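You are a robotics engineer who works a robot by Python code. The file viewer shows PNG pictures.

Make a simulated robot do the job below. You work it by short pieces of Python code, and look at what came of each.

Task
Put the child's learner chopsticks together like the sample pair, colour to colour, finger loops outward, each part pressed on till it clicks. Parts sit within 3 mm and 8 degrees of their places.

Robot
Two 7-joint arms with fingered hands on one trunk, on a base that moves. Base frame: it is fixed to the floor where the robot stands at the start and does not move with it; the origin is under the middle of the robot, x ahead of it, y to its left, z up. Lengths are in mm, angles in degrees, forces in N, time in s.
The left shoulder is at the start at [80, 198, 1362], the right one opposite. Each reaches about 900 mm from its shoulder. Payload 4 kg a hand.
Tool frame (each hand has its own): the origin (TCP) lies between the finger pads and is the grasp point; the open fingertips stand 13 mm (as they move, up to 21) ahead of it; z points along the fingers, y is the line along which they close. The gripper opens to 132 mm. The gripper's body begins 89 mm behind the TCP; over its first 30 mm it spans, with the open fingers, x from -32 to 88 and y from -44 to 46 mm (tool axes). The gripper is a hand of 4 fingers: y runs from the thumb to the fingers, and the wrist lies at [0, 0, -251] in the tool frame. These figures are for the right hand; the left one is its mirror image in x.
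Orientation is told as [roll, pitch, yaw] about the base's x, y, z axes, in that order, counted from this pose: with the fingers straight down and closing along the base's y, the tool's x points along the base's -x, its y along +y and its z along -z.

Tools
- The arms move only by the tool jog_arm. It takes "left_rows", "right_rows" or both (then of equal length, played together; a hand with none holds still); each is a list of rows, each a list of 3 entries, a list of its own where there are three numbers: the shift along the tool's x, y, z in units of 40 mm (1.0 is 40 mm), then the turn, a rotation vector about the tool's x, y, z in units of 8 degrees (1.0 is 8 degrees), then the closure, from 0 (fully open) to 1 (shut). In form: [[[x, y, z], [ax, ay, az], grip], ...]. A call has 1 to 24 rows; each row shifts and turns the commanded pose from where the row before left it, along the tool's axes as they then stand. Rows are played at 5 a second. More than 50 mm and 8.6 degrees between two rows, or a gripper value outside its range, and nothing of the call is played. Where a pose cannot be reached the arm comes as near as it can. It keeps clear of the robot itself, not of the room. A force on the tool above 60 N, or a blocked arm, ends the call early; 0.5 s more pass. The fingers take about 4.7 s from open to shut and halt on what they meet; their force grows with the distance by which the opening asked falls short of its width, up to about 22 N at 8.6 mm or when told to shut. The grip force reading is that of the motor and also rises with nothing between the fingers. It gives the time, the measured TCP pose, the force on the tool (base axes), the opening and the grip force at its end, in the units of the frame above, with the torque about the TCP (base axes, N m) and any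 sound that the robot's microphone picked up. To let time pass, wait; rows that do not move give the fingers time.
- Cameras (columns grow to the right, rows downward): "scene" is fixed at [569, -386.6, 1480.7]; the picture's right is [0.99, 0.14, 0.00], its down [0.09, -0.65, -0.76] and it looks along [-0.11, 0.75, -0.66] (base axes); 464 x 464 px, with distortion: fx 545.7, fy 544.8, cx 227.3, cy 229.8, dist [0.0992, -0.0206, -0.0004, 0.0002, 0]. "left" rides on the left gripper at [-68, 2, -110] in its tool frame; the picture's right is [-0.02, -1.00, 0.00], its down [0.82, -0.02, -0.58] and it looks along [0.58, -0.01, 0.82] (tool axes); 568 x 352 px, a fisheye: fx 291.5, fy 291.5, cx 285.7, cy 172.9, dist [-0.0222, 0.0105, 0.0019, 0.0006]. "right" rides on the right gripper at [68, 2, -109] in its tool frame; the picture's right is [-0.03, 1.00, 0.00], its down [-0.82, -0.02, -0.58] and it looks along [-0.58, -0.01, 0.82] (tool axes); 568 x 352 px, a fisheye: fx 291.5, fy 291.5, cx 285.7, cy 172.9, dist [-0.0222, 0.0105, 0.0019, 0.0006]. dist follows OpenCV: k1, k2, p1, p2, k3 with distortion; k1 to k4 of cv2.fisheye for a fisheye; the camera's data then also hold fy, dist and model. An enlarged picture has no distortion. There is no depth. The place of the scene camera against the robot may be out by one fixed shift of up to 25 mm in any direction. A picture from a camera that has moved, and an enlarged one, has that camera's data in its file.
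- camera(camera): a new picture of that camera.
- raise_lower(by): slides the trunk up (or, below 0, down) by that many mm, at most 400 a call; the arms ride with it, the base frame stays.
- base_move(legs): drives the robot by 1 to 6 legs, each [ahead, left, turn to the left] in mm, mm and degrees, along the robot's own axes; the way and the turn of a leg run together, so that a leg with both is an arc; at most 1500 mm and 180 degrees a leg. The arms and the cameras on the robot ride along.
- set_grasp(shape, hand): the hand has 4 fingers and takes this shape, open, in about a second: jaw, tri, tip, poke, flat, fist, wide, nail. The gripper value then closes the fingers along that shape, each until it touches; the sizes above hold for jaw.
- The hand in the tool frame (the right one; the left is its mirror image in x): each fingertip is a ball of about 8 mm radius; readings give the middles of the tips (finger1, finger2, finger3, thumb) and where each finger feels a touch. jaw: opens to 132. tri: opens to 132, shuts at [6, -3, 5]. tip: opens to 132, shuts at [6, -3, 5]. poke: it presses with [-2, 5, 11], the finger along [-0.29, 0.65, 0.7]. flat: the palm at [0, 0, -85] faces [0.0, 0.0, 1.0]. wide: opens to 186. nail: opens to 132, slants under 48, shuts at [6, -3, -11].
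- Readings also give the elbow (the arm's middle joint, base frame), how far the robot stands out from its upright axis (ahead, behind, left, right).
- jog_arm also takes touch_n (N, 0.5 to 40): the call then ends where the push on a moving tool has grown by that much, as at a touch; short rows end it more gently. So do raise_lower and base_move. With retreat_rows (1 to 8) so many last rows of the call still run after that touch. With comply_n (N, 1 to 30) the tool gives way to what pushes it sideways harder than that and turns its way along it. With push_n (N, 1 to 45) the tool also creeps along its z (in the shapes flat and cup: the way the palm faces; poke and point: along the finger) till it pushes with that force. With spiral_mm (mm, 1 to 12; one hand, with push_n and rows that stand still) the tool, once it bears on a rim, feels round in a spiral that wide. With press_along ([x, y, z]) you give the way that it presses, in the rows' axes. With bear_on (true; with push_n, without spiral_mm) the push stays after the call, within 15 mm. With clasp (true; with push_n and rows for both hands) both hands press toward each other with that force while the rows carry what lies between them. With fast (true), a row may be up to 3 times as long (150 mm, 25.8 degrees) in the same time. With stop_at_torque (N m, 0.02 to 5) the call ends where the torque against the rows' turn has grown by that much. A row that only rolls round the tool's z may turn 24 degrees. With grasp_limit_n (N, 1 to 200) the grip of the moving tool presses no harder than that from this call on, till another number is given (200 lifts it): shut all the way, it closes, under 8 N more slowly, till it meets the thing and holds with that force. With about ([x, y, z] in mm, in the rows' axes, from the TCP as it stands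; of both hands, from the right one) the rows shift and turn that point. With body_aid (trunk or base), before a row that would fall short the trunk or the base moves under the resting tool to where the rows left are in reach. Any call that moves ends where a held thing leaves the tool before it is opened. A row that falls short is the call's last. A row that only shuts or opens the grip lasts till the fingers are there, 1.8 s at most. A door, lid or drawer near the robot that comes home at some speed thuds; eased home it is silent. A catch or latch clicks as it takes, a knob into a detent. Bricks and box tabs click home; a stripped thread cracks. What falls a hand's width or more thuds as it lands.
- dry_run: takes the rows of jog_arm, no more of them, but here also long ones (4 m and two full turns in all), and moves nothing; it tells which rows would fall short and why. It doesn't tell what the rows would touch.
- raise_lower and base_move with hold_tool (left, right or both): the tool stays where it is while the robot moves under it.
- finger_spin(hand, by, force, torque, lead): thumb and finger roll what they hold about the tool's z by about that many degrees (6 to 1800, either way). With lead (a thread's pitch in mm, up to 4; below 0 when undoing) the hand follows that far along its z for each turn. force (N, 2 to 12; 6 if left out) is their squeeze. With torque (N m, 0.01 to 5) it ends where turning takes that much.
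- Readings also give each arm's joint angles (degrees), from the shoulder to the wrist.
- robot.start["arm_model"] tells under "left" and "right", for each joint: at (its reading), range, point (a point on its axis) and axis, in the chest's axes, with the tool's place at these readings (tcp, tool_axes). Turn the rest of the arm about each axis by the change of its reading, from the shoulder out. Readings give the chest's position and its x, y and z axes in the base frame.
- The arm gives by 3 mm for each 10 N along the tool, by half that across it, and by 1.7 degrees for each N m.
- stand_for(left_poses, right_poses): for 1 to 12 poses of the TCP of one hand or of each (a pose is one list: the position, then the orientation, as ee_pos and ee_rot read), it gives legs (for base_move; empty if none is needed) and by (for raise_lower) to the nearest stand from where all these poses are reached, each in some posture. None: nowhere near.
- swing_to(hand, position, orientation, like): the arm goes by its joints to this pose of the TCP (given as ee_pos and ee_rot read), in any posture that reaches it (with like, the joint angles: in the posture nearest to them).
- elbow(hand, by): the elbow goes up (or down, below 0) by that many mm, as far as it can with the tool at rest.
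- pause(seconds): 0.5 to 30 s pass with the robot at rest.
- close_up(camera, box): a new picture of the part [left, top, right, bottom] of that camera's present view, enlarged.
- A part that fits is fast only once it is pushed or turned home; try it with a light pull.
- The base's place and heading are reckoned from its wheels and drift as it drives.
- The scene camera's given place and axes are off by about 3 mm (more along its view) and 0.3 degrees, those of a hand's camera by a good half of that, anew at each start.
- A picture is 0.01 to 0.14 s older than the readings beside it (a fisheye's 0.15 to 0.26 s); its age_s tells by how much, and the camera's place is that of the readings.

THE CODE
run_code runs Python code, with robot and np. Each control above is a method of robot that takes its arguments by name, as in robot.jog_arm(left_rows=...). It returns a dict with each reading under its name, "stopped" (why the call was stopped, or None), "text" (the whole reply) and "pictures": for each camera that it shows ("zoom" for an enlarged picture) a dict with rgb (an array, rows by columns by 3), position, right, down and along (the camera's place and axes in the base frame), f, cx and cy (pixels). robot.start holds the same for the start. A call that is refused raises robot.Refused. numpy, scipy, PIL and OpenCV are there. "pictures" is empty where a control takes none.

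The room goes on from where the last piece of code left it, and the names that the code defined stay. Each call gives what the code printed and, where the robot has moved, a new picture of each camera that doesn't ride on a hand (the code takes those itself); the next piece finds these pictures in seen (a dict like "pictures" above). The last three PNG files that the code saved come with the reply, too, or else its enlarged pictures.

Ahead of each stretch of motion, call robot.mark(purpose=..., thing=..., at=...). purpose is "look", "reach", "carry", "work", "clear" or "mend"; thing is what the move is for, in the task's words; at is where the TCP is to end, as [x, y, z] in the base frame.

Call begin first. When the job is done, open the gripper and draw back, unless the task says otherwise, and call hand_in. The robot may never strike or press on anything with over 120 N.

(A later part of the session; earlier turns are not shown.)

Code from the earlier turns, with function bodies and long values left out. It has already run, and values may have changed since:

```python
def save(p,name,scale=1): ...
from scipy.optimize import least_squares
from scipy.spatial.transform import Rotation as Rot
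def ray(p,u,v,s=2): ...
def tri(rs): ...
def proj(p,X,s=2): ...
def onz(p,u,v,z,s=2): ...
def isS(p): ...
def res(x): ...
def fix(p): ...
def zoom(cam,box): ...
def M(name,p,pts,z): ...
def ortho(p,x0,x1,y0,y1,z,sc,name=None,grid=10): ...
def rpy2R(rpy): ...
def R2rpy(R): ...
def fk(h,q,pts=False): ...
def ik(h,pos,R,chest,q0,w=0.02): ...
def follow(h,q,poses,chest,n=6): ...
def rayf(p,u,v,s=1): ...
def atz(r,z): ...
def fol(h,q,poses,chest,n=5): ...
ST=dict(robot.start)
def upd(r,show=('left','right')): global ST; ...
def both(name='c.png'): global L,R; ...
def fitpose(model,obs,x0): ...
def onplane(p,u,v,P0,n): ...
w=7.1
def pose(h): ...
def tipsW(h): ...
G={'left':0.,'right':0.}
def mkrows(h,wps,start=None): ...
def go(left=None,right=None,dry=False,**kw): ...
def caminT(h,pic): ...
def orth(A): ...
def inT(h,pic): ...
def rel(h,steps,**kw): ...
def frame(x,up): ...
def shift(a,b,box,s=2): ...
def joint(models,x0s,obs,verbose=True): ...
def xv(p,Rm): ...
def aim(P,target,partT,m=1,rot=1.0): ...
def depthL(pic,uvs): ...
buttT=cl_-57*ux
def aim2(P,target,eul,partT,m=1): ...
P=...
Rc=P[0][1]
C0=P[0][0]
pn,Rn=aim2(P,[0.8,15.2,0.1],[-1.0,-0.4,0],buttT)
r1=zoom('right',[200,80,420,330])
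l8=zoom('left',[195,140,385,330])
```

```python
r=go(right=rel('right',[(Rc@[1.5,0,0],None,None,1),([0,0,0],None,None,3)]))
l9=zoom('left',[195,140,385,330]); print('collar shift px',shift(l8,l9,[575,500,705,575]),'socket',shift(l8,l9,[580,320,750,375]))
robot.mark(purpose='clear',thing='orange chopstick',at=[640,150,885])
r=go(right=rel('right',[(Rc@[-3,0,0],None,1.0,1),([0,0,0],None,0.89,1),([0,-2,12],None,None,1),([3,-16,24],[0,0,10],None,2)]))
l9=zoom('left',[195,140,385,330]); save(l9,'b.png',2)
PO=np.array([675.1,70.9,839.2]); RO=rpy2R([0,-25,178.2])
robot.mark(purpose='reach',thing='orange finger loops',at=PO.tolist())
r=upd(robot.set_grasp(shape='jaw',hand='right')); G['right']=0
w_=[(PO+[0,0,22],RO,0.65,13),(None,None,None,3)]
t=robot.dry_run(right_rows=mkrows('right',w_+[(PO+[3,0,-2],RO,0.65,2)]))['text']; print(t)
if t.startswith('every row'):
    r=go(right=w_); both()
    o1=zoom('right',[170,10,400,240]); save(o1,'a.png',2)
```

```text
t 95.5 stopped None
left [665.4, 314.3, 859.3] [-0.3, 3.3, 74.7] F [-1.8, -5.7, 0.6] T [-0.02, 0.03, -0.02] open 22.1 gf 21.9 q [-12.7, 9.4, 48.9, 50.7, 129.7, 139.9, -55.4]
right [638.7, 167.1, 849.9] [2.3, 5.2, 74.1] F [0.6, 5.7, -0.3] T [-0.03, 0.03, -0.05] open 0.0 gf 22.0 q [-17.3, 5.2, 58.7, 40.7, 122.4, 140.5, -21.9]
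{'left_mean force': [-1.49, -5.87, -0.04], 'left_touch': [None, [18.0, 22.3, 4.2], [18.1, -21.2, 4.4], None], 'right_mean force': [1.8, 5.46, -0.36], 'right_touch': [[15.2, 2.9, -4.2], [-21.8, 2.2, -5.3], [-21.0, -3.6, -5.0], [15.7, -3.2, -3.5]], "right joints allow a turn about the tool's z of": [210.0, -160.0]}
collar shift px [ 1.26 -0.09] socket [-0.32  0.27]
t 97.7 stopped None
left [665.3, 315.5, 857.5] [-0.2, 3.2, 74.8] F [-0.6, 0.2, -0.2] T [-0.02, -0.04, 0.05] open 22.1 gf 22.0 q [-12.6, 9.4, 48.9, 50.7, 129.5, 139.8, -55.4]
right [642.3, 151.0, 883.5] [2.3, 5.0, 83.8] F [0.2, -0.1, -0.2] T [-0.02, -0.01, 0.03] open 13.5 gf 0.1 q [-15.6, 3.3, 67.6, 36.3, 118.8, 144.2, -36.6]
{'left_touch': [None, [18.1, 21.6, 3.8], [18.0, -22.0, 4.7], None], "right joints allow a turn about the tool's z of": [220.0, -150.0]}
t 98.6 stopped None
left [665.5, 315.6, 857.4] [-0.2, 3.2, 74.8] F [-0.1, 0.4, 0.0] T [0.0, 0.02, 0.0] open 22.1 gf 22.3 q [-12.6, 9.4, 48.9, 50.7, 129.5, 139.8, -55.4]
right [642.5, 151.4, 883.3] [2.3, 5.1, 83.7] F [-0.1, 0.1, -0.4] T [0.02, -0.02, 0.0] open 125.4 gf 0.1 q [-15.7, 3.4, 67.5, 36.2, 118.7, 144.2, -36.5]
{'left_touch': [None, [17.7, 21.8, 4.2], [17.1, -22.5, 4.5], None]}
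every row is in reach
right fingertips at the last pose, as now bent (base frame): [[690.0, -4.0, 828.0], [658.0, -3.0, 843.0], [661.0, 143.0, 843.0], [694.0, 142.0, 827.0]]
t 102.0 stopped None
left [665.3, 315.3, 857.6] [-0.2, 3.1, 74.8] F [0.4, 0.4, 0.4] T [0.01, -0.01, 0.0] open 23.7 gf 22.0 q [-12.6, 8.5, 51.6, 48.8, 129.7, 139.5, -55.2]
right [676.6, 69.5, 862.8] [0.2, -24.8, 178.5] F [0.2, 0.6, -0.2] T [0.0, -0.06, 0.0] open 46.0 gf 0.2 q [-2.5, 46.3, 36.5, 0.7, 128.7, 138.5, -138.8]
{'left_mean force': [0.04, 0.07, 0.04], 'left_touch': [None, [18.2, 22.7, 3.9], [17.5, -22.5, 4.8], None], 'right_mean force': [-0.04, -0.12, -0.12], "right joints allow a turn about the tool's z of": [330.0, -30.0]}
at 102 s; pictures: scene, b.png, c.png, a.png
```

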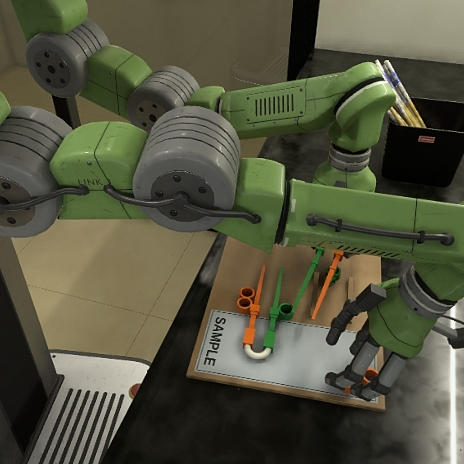

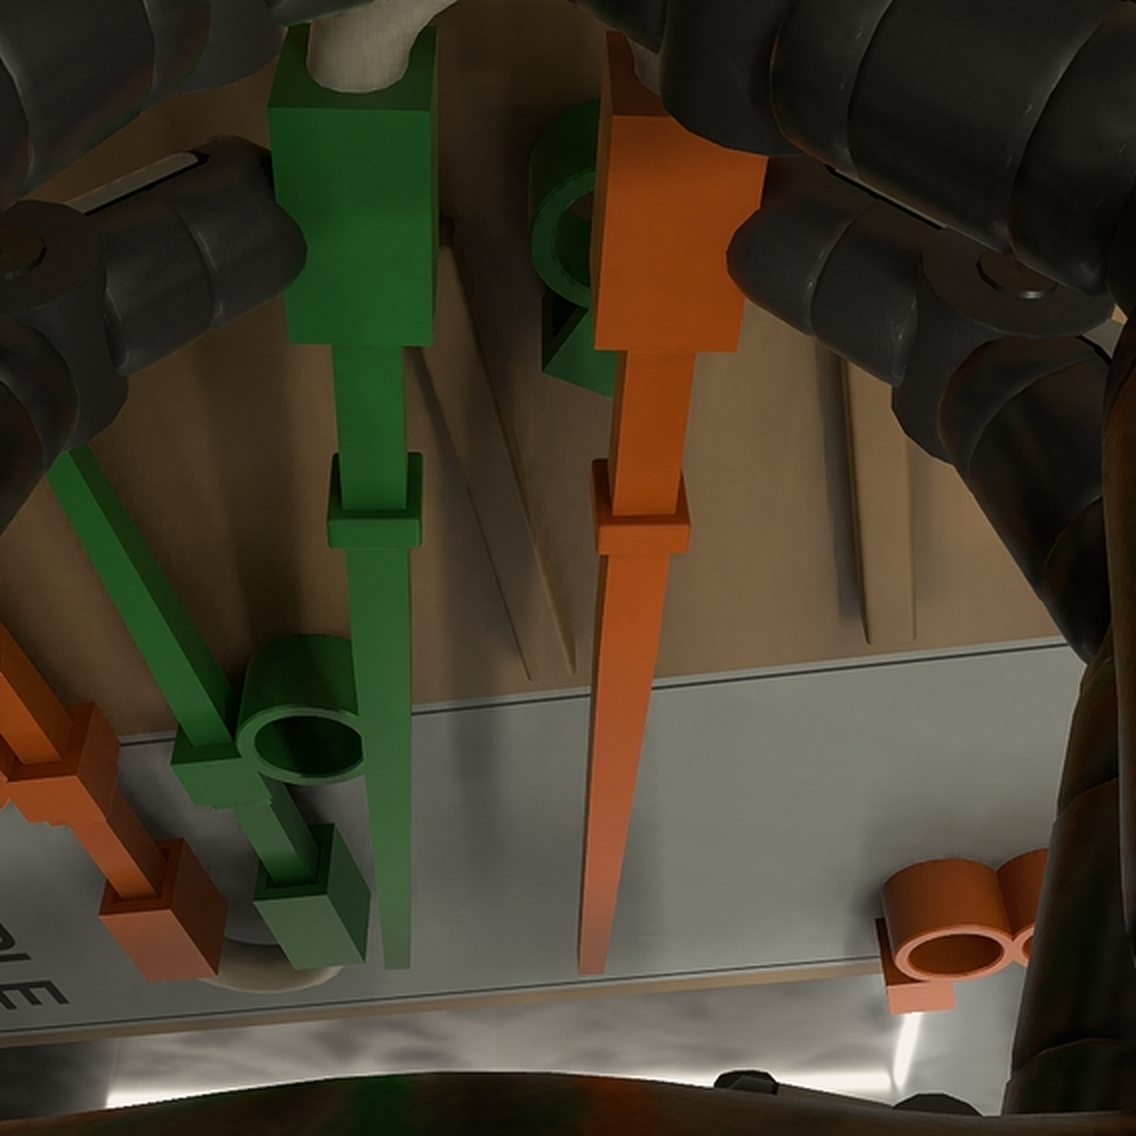

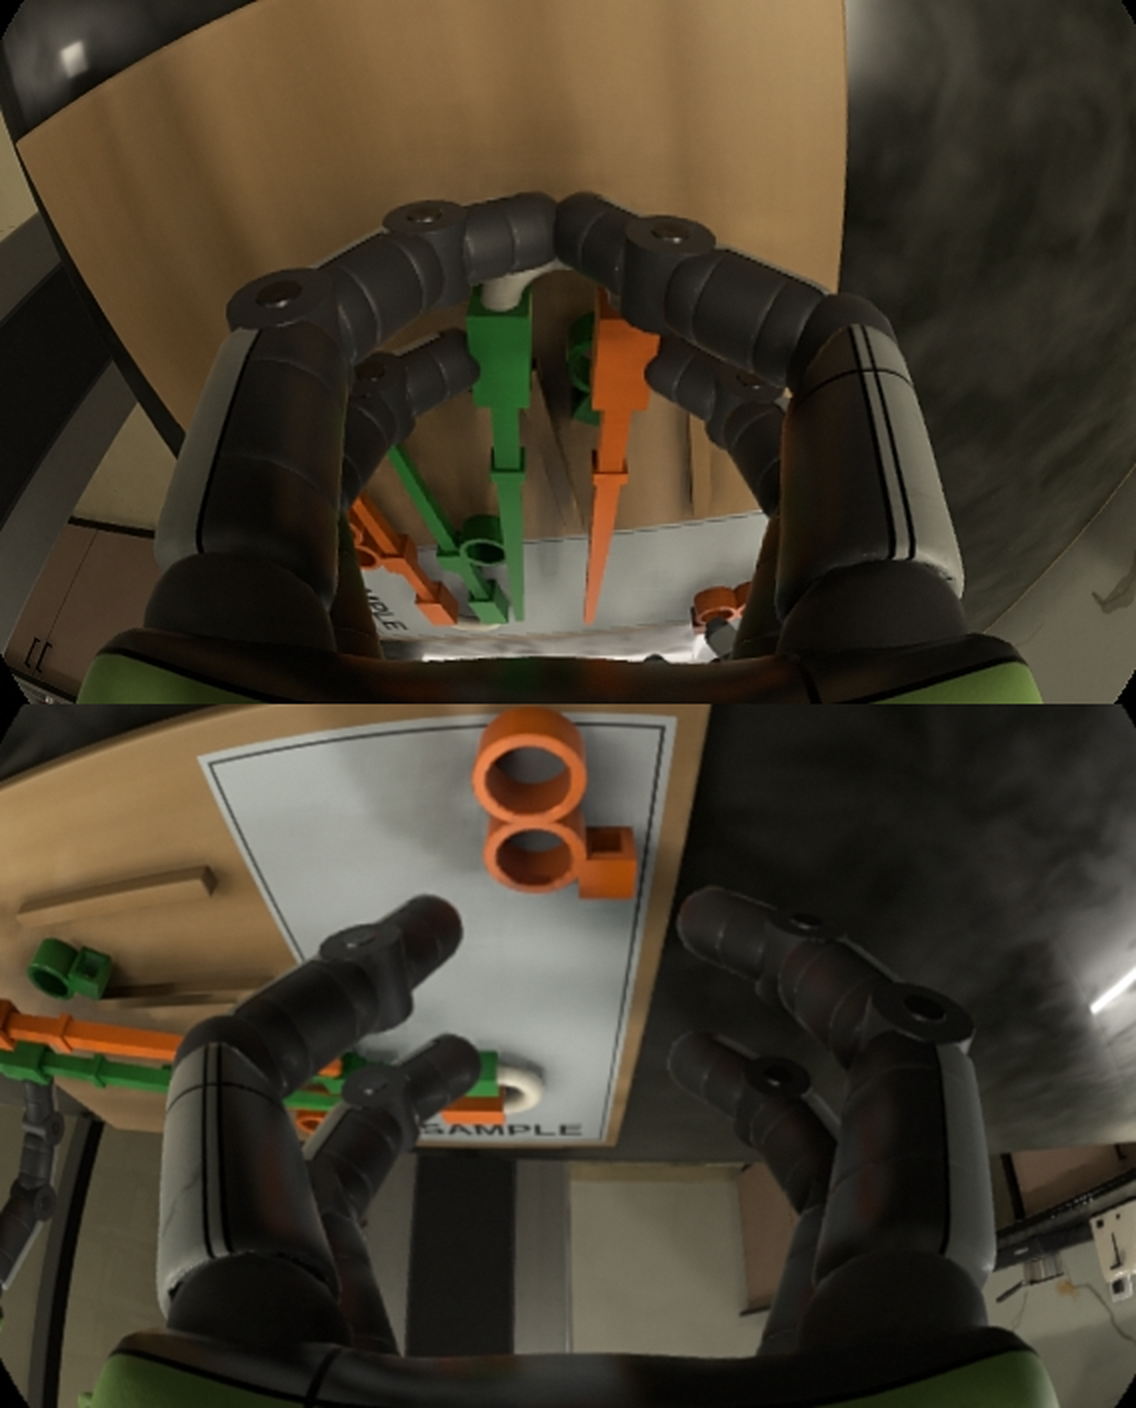

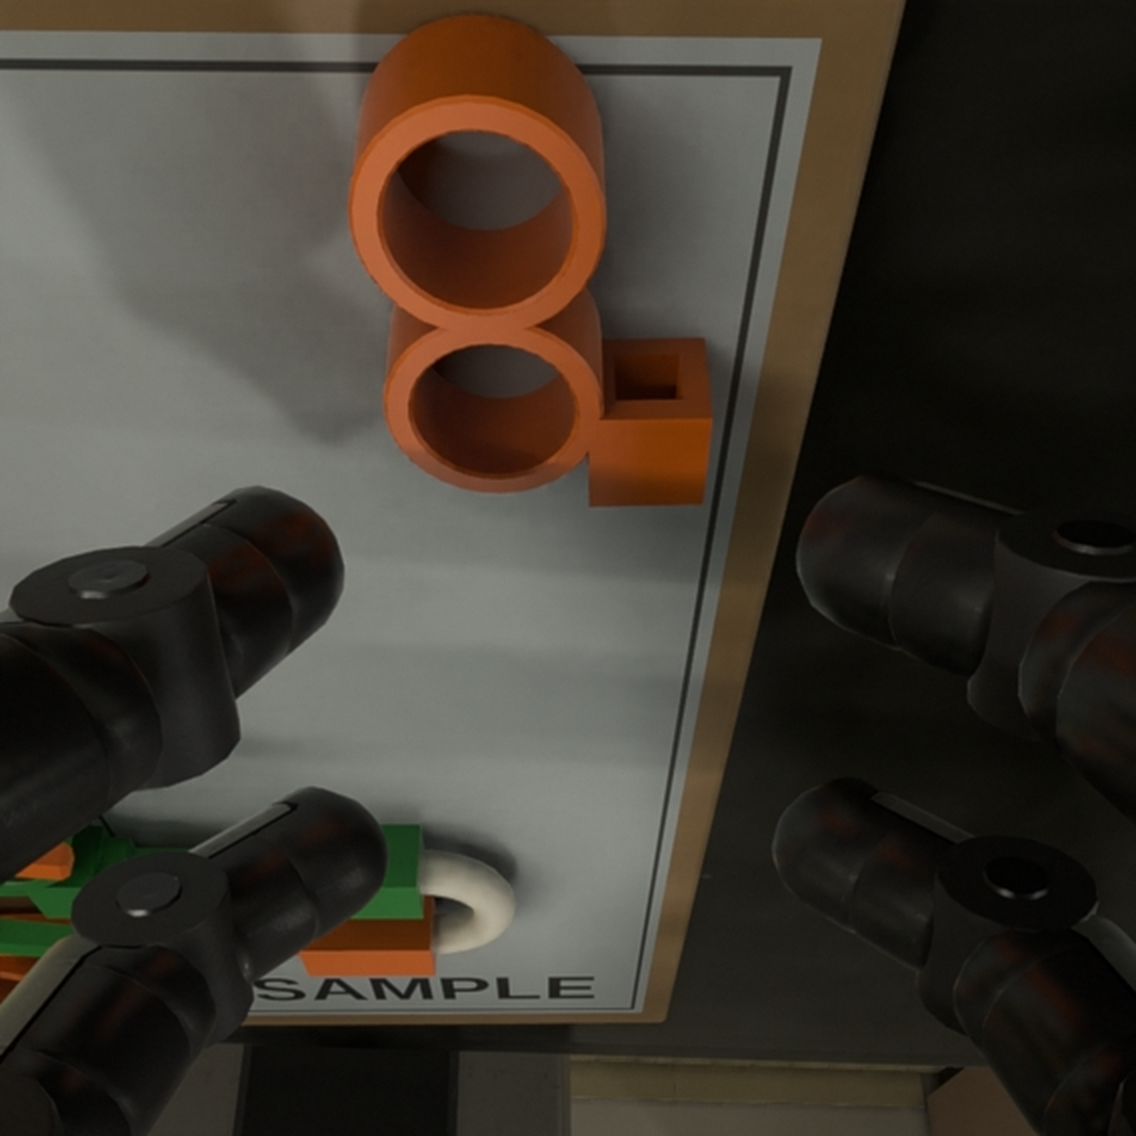

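```python
def inW(h,pic):
    p,Rm=pose(h); q=inT(h,pic); q['position']=p+Rm@q['position']
    for k in('right','down','along'): q[k]=Rm@q[k]
    return q
ow=inW('right',o1)
hl=6.7
SLM=np.array([[hl,w,w],[hl,-w,w],[-hl,-w,w],[-hl,w,w],[hl,w,-w],[hl,-w,-w],[-hl,-w,-w],[-hl,w,-w],[hl,3.7,3.7],[hl,-3.7,3.7],[hl,-3.7,-3.7],[hl,3.7,-3.7]])
a=fitpose(SLM,[(ow,[1,2,3,5,8,9,10,11],[(712,417),(702,503),(589,505),(704,338),(615,400),(678,399),(677,355),(616,355)])],np.r_[684,59,822,0,0,0]); print(a[0],a[2],a[3])
for zt_ in (828.2,830):
    M('sleeve',ow,[(712,417),(702,503),(589,505)],zt_); M('ring1',ow,[(385,405),(602,408),(495,492),(495,343),(495,478)],zt_); M('ring2',ow,[(349,205),(607,215)],zt_)
print(tipsW('right'))
```

```text
[681.05  59.95 817.44] [-1.11  0.38 -1.32] 0.9890269603656267
sleeve [[690.9, 53.1], [677.8, 53.6], [678.3, 67.2]] mean [682.35  57.95 828.2 ]
ring1 [[694.7, 89.0], [692.9, 65.3], [681.1, 78.3], [702.0, 76.2], [683.4, 78.1]] mean [690.82  77.36 828.2 ]
ring2 [[717.8, 88.1], [715.5, 64.2]] mean [716.68  76.16 828.2 ]
sleeve [[692.5, 53.3], [679.6, 53.8], [680.1, 67.2]] mean [684.1   58.09 830.  ]
ring1 [[696.3, 88.6], [694.5, 65.3], [682.9, 78.1], [703.4, 76.0], [685.1, 77.9]] mean [692.42  77.16 830.  ]
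ring2 [[719.0, 87.7], [716.7, 64.2]] mean [717.84  75.98 830.  ]
[[689.96  38.52 850.31]
 [657.27  39.08 865.86]
 [658.24 100.97 864.93]
 [691.94 100.29 850.13]]
at 102 s; pictures: none, as the robot has not moved
```

```python
r=go(right=rel('right',[([-3,1.6,-18],None,None,4),([0,0,-9],None,None,6)]),touch_n=2.5)
o2=zoom('right',[200,20,370,190]); save(o2,'a.png',2)
so=zoom('scene',[315,335,395,415]); save(so,'b.png',2)
```

```text
t 104.7 stopped stopped in row 10 (right hand): the force on the tool changed by as much as was asked; the commanded pose now lies on the row's line, as far along as the tool got
left [665.6, 315.3, 857.4] [-0.2, 3.2, 74.9] F [0.2, -0.1, -0.6] T [-0.03, 0.02, 0.0] open 23.7 gf 22.3 q [-12.6, 7.4, 55.8, 44.8, 131.0, 137.7, -53.9]
right [672.1, 70.4, 839.0] [0.3, -24.8, 178.4] F [0.3, 0.7, 0.7] T [0.0, -0.03, 0.03] open 46.4 gf 0.1 q [-2.7, 43.0, 31.9, 10.5, 126.1, 142.1, -141.0]
{'left_touch': [None, [18.1, 22.2, 3.6], [18.0, -22.3, 5.8], None], 'right_touch': [[23.3, 30.3, 14.0], None, None, None], "right joints allow a turn about the tool's z of": [330.0, -30.0], 'stopped in row 10 (right hand)': "the force on the tool changed by as much as was asked; the commanded pose now lies on the row's line, as far along as the tool got"}
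at 105 s; pictures: scene, a.png, b.png
```

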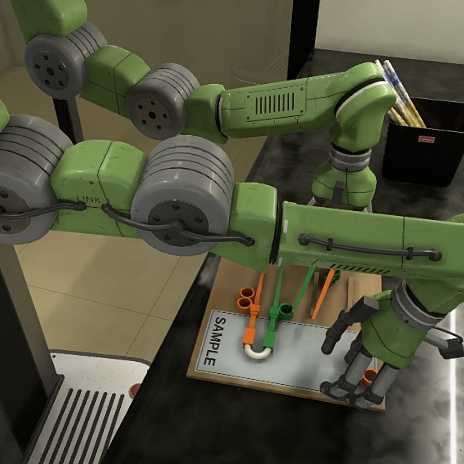

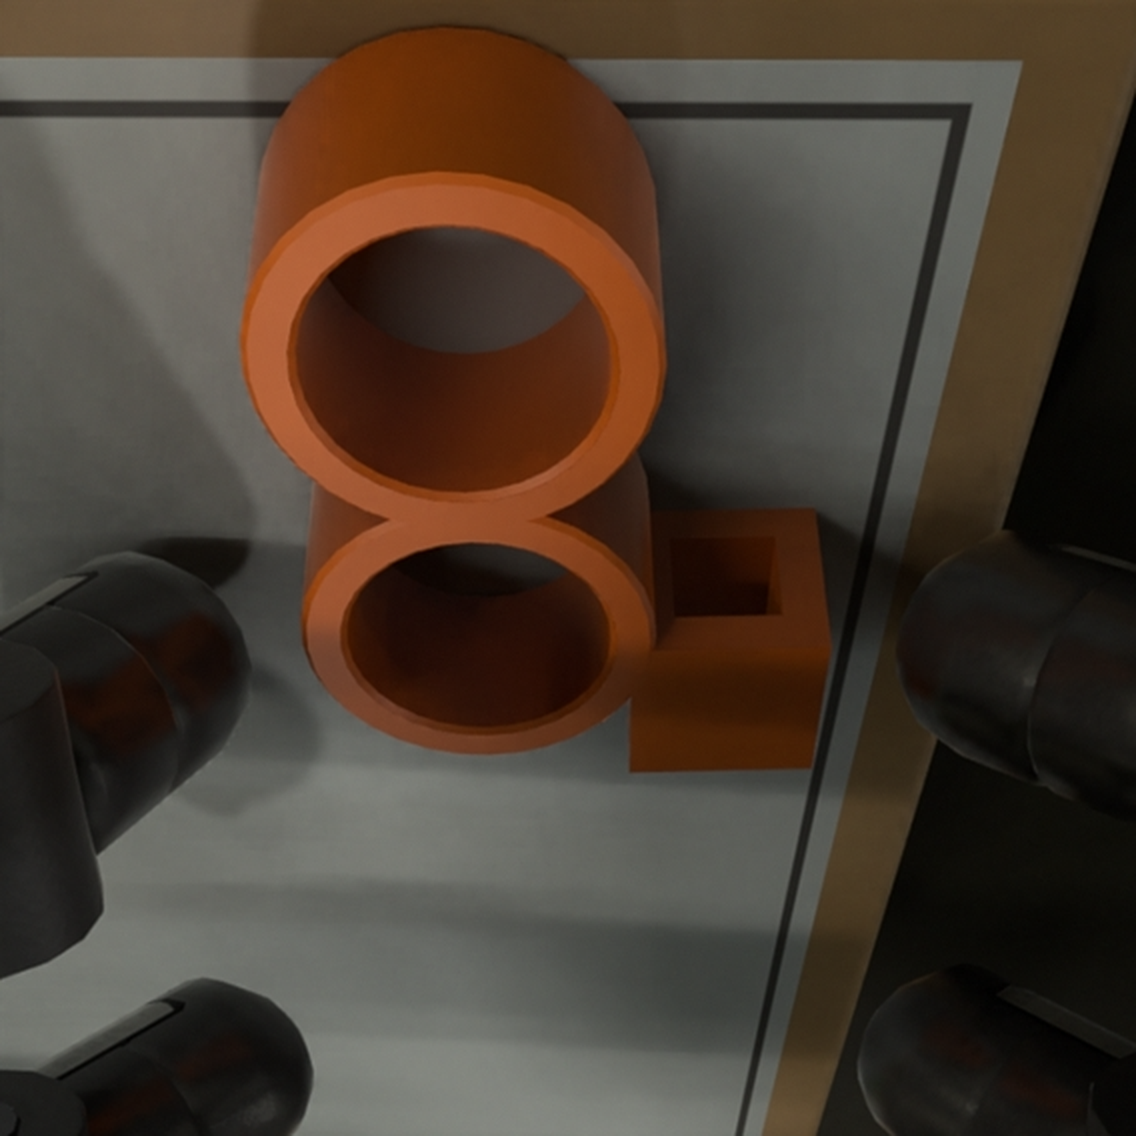

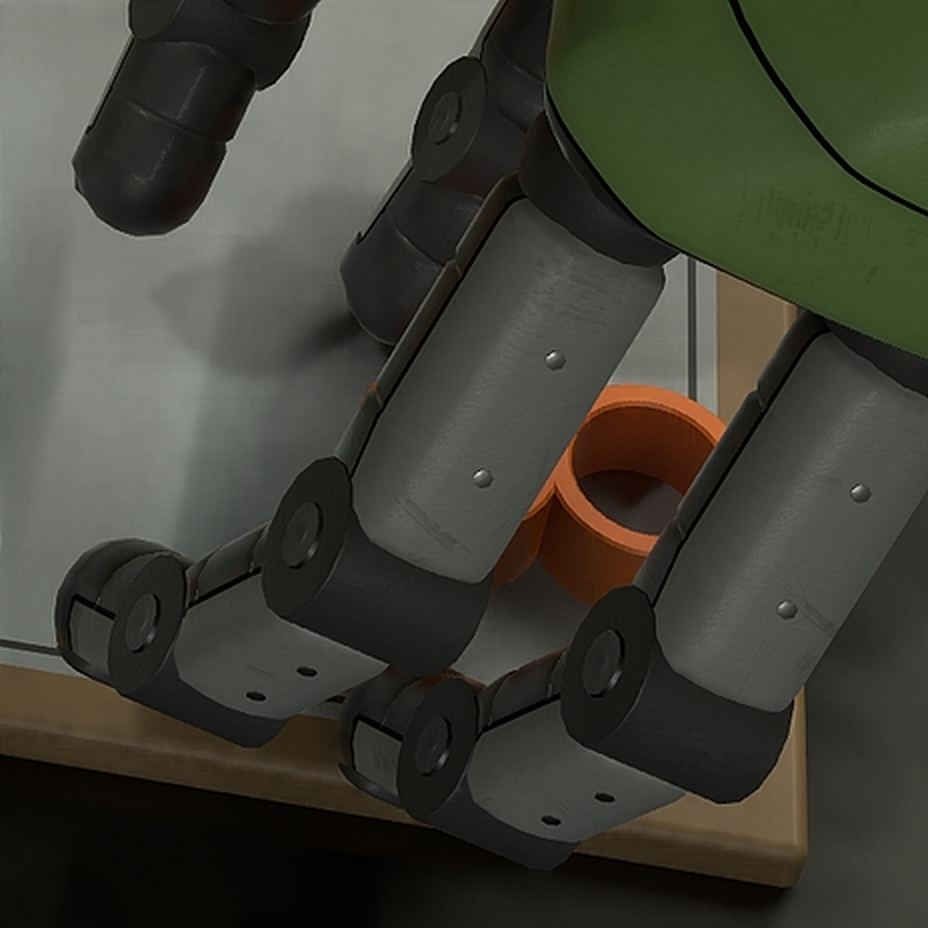

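```python
ow=inW('right',o2); p,Rm=pose('right'); zb=(p+Rm@[23.2,30,14.2])[2]; print(zb)
a=fitpose(SLM,[(ow,[1,2,3,5,8,9,10,11],[(832,644),(812,767),(630,772),(817,508),(675,617),(780,615),(777,537),(671,537)])],np.r_[684,59,822,0,0,0]); print(a[0],a[2],a[3])
def circ(Pn):
    A=np.c_[2*Pn[:,:2],np.ones(len(Pn))]; c=np.linalg.lstsq(A,(Pn[:,:2]**2).sum(1),rcond=None)[0]; return c[:2].round(1),round(np.sqrt(c[2]+c[:2]@c[:2]),2)
for zt_ in (zb+14.2,zb+12.2):
    M('sleeve',ow,[(832,644),(812,767),(630,772)],zt_)
    print('ring1 inner',circ(np.array([onz(ow,u,v,zt_) for u,v in [(341,637),(615,640),(478,542),(482,735)]])),'ring2 inner',circ(np.array([onz(ow,u,v,zt_) for u,v in [(287,355),(620,365),(452,225),(460,501)]])))
print('balls',[p+Rm@[18,s_*31,5] for s_ in(1,-1)])
# scene: register on finger1's hub, then see where ring 2 lies
r2c=circ(np.array([onz(so,u,v,827.7) for u,v in [(568,460),(630,404),(690,430),(600,517),(645,534)]])); print('ring2 in scene',r2c)
for uv,xh in (((431,744),18-10.3),((141,621),-18-10.3)):
    X=p+Rm@[xh,46.5,-9.5]; o_,d_=ray(so,*uv); Y=o_+d_*((X[2]-(zb-813.5))-o_[2])/d_[2]; print('hub',X,Y,'ring2 in hand frame',r2c[0]-(Y-X)[:2])
```

```text
816.5210408923834
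[682.37  58.64 819.93] [-0.92  0.5  -1.27] 2.0694715872951384
sleeve [[693.3, 52.2], [680.2, 52.5], [680.5, 66.0]] mean [684.68  56.89 830.72]
ring1 inner (array([694.7,  75.8]), np.float64(9.19)) ring2 inner (array([716.5,  75.1]), np.float64(9.21))
sleeve [[691.1, 51.8], [677.7, 52.2], [678.0, 66.0]] mean [682.26  56.64 828.72]
ring1 inner (array([692.5,  76.1]), np.float64(9.43)) ring2 inner (array([714.8,  75.3]), np.float64(9.44))
balls [array([685.54,  38.99, 827.06]), array([687.13, 100.97, 826.76])]
ring2 in scene (array([719.3,  79.5]), np.float64(8.89))
hub [681.88  23.66 844.62] [691.22  29.85 841.59] ring2 in hand frame [709.95  73.31]
hub [649.21  24.57 859.72] [657.44  31.05 856.69] ring2 in hand frame [711.07  73.02]
at 105 s; pictures: none, as the robot has not moved
```

```python
r=go(right=rel('right',[([1.0,0.2,0.2],None,1.0,1),([0,0,0],None,1.0,4)]))
print(ST['right_fingertips'])
o3=zoom('right',[200,20,370,190]); save(o3,'a.png',2)
so=zoom('scene',[315,335,395,415]); save(so,'b.png',2)
```

```text
t 106.8 stopped None
left [665.5, 315.3, 857.5] [-0.2, 3.1, 74.9] F [0.0, -0.1, -0.5] T [-0.01, -0.04, 0.0] open 23.7 gf 21.5 q [-12.6, 7.3, 55.8, 44.8, 131.0, 137.7, -53.9]
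right [673.0, 70.8, 838.9] [0.3, -24.8, 178.4] F [0.7, -0.9, 0.3] T [0.02, 0.0, -0.03] open 19.0 gf 19.4 q [-2.7, 43.4, 31.4, 10.5, 126.2, 142.0, -141.0]
{'left_mean force': [-0.11, -0.16, -0.19], 'left_touch': [None, [18.3, 22.4, 3.8], [18.4, -21.4, 5.1], None], 'right_mean force': [0.02, -0.17, 0.49], 'right_touch': [[19.2, 17.6, 5.3], None, None, [20.2, -15.5, 4.3]], "right joints allow a turn about the tool's z of": [330.0, -30.0]}
[[18.0, 22.6, 5.2], [-18.5, 6.6, 5.2], [-18.0, -4.2, 4.7], [17.7, -21.2, 4.8]]
at 107 s; pictures: scene, a.png, b.png
```

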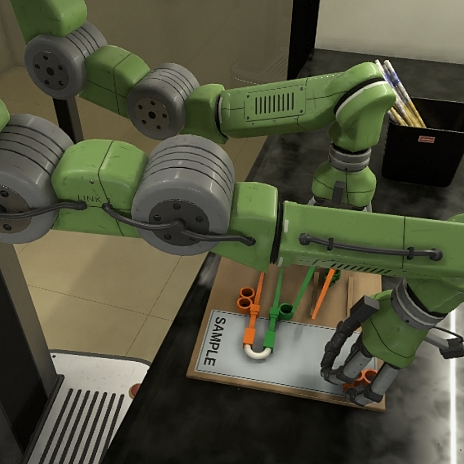

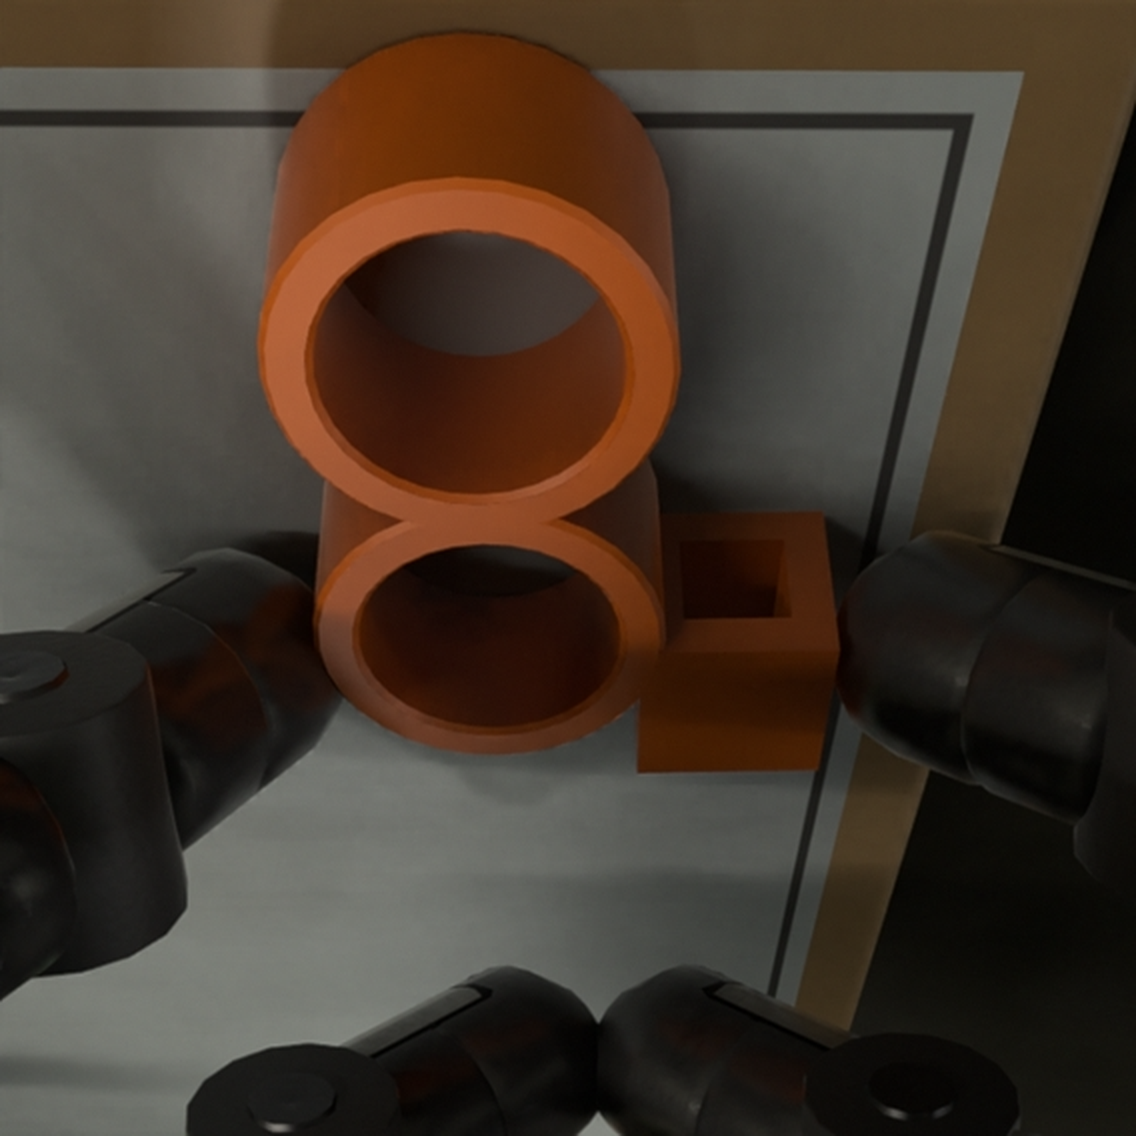

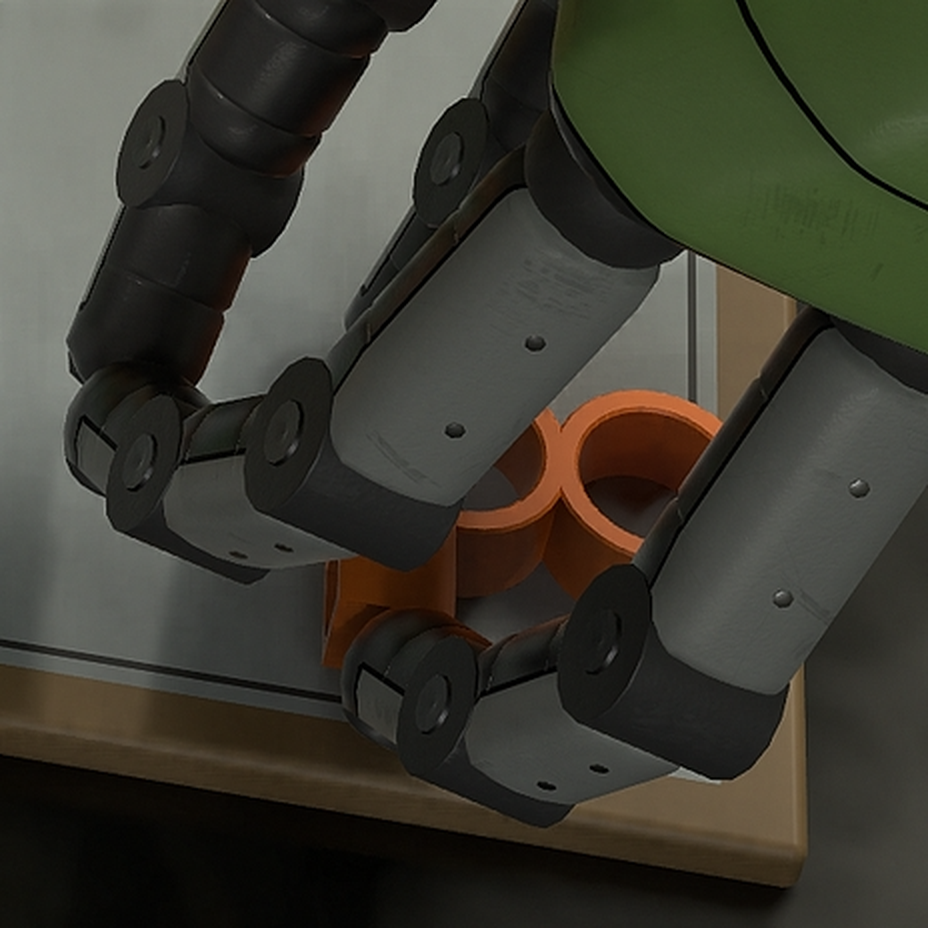

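```python
robot.mark(purpose='carry',thing='orange finger loops',at=[673,70.8,845])
r=go(right=rel('right',[([0,0,0],None,1.0,1),([0,0,6],None,1.0,2),([0,0,0],None,1.0,3)]))
print(ST['right_fingertips'])
o4=zoom('right',[200,20,370,190]); save(o4,'a.png',2)
so=zoom('scene',[315,335,395,415]); save(so,'b.png',2)
```

```text
t 108.2 stopped None
left [665.5, 315.3, 857.5] [-0.2, 3.1, 74.9] F [-0.3, -0.9, 0.1] T [0.01, -0.04, -0.05] open 23.7 gf 22.3 q [-12.6, 7.3, 55.8, 44.8, 131.0, 137.7, -53.9]
right [671.1, 70.7, 844.6] [0.3, -24.8, 178.4] F [1.1, -0.6, 0.0] T [0.01, -0.01, 0.04] open 18.6 gf 22.0 q [-2.8, 42.7, 33.9, 9.4, 125.4, 143.2, -141.8]
{'left_mean force': [0.11, 0.1, -0.55], 'left_touch': [None, [18.6, 21.4, 4.1], [18.3, -22.3, 5.5], None], 'right_mean force': [-0.35, -0.12, -0.18], 'right_touch': [[18.7, 17.8, 3.7], None, None, [20.6, -15.7, 3.9]], "right joints allow a turn about the tool's z of": [330.0, -30.0]}
[[17.4, 22.5, 3.9], [-17.3, 6.3, 4.0], [-18.0, -2.6, 5.3], [17.3, -20.9, 3.9]]
at 108 s; pictures: scene, a.png, b.png
```

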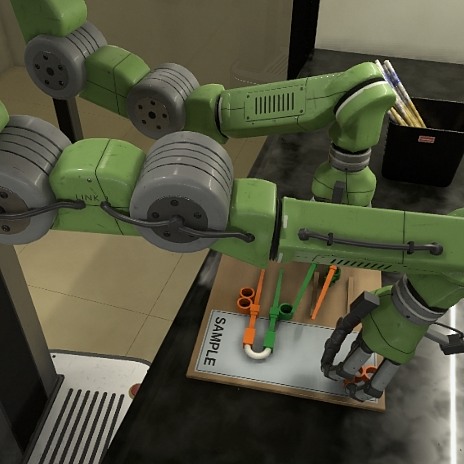

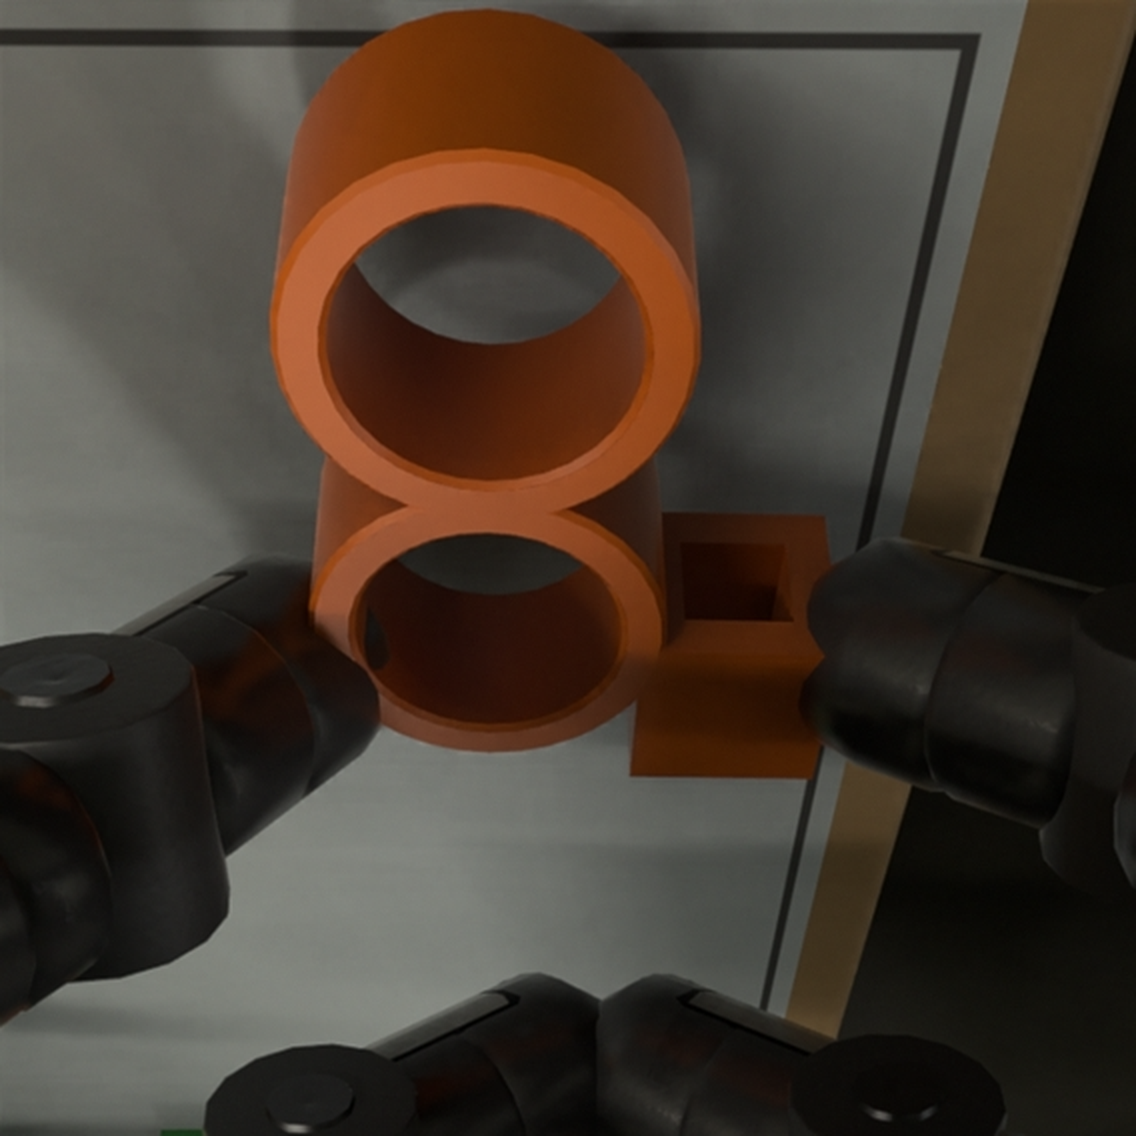

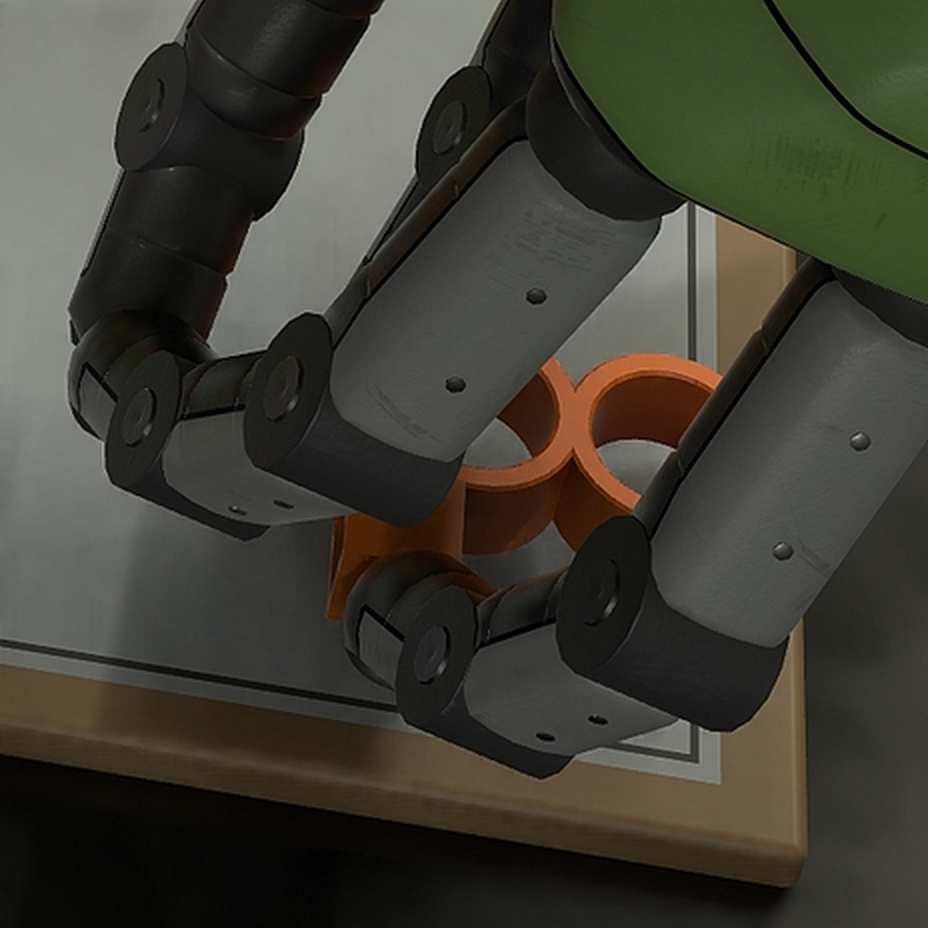

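```python
ws=6.95; hl=6.7; hh=3.7
SLM=np.array([[hl,ws,ws],[hl,-ws,ws],[-hl,-ws,ws],[-hl,ws,ws],[hl,ws,-ws],[hl,-ws,-ws],[-hl,-ws,-ws],[-hl,ws,-ws],[hl,hh,hh],[hl,-hh,hh],[hl,-hh,-hh],[hl,hh,-hh]])
def fitloop(pic,idx,uv,rings,x0):
    def f(x):
        Rm=Rot.from_rotvec(x[3:]).as_matrix(); o=list((proj(pic,SLM[idx]@Rm.T+x[:3])-np.array(uv)).ravel())
        for c,rad,z,pts in rings:
            for u,v in pts:
                X=Rm.T@(onplane(pic,u,v,x[:3]+Rm[:,2]*z,Rm[:,2])-x[:3]); o.append((np.linalg.norm(X[:2]-c)-rad)*10)
        return o
    s=least_squares(f,x0); Rm=Rot.from_rotvec(s.x[3:]); print(s.x[:3],Rm.as_euler('xyz',degrees=True),np.sqrt(np.mean(s.fun**2)).round(2)); return s.x[:3],Rm.as_matrix()
xl=xv(np.array([16,11,12.]),rpy2R([0,-25,180]).T)
c1,c2=np.array([7.4,17.35]),np.array([29.7,17.2])
A2=fitloop(inT('right',o2),[1,2,3,5,8,9,10,11],[(832,644),(812,767),(630,772),(817,508),(675,617),(780,615),(777,537),(671,537)],[(c1,9.43,ws,[(341,637),(615,640),(478,542),(482,735)]),(c2,9.43,ws,[(287,355),(620,365),(452,225),(460,501)])],xl)
A4=fitloop(inT('right',o4),[2,3,5,8,9,10,11],[(812,778),(631,775),(825,515),(685,620),(791,621),(785,544),(680,543)],[(c1,9.43,ws,[(351,625),(626,635),(490,533),(490,729)]),(c2,9.43,ws,[(318,335),(655,345),(486,203),(490,489)])],xl)
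ref=rpy2R([0.3,-24.8,178.4]).T@Rot.from_euler('z',-1.5,degrees=True).as_matrix(); print(Rot.from_matrix(ref).as_euler('xyz',degrees=True))
slT=A4[0]; slRT=A4[1]@A2[1].T@ref
RR=Rc@slRT.T; mouthR=C0+[1,-1.5,-0.8]
def slpose(x,y,z=0): return mouthR+Rc@[x,y,z]-RR@slT
PR=slpose(142.6+6.7+8,15.2); print(PR,R2rpy(RR))
for nm,X in dict(idle_nail=[-13,1,15],idle_ball=[-18,1,4],cam=[88,0,-100],inner=[18,22.5,4]).items(): print(nm,Rc.T@(slpose(40.3,15.2)+RR@X-mouthR))
w_=[([662,78,872],[0,-25,155],None,4),(PR+Rc@[12,0,0],RR,None,10),(PR,RR,None,2),(None,None,None,3)]
print(robot.dry_run(right_rows=mkrows('right',w_+[(slpose(28,15.2),RR,None,4)]))['text'])
```

```text
[18.47 11.21 10.72] [179.32  24.29  -0.09] 1.57
[18.21 11.51 10.22] [-179.42   23.25    3.37] 1.45
[-179.72   24.8     0.03]
[642.05 139.94 867.41] [  0.56 -22.81  77.18]
idle_nail [ 9.28 24.01  8.2 ]
idle_ball [ 9.14 24.03 20.28]
cam [147.83  32.91  72.63]
inner [43.23  4.37  5.8 ]
every row is in reach
right fingertips at the last pose, as now bent (base frame): [[653.0, 255.0, 856.0], [677.0, 284.0, 870.0], [686.0, 282.0, 869.0], [696.0, 246.0, 856.0]]
at 108 s; pictures: scene
```

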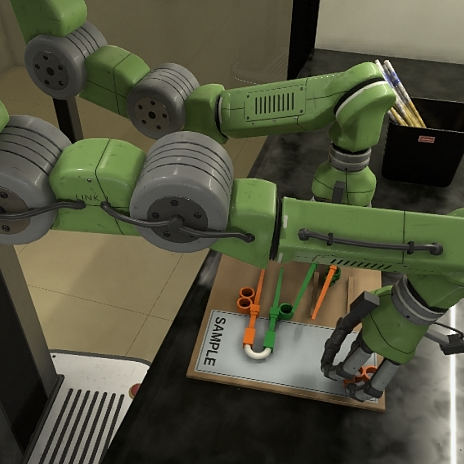

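```python
robot.mark(purpose='carry',thing='orange finger loops',at=PR.tolist())
r=go(right=w_)
r1=zoom('right',[215,50,435,270]); save(r1,'a.png',2)
l8=zoom('left',[235,255,345,345]); save(l8,'b.png',2)
so=zoom('scene',[275,285,365,375]); save(so,'c.png',2)
```

```text
t 112.3 stopped None
left [665.5, 315.3, 857.4] [-0.2, 3.1, 74.9] F [-0.2, 0.3, -0.6] T [0.02, 0.02, -0.03] open 23.7 gf 22.2 q [-12.6, 7.5, 55.6, 44.8, 131.1, 137.6, -53.8]
right [643.8, 141.1, 869.2] [0.6, -22.9, 77.1] F [-0.3, 0.5, -0.7] T [-0.01, -0.02, 0.02] open 18.6 gf 22.2 q [-0.6, -0.3, 46.2, 70.0, 149.7, 140.2, -31.6]
{'left_mean force': [-0.24, -0.09, -0.25], 'left_touch': [None, [18.8, 22.3, 3.6], [18.5, -21.9, 5.0], None], 'right_mean force': [-0.06, 0.26, 0.08], 'right_touch': [[18.8, 17.7, 4.2], None, None, [19.8, -16.1, 4.7]], "right joints allow a turn about the tool's z of": [210.0, -140.0]}
at 112 s; pictures: scene, a.png, b.png, c.png
```

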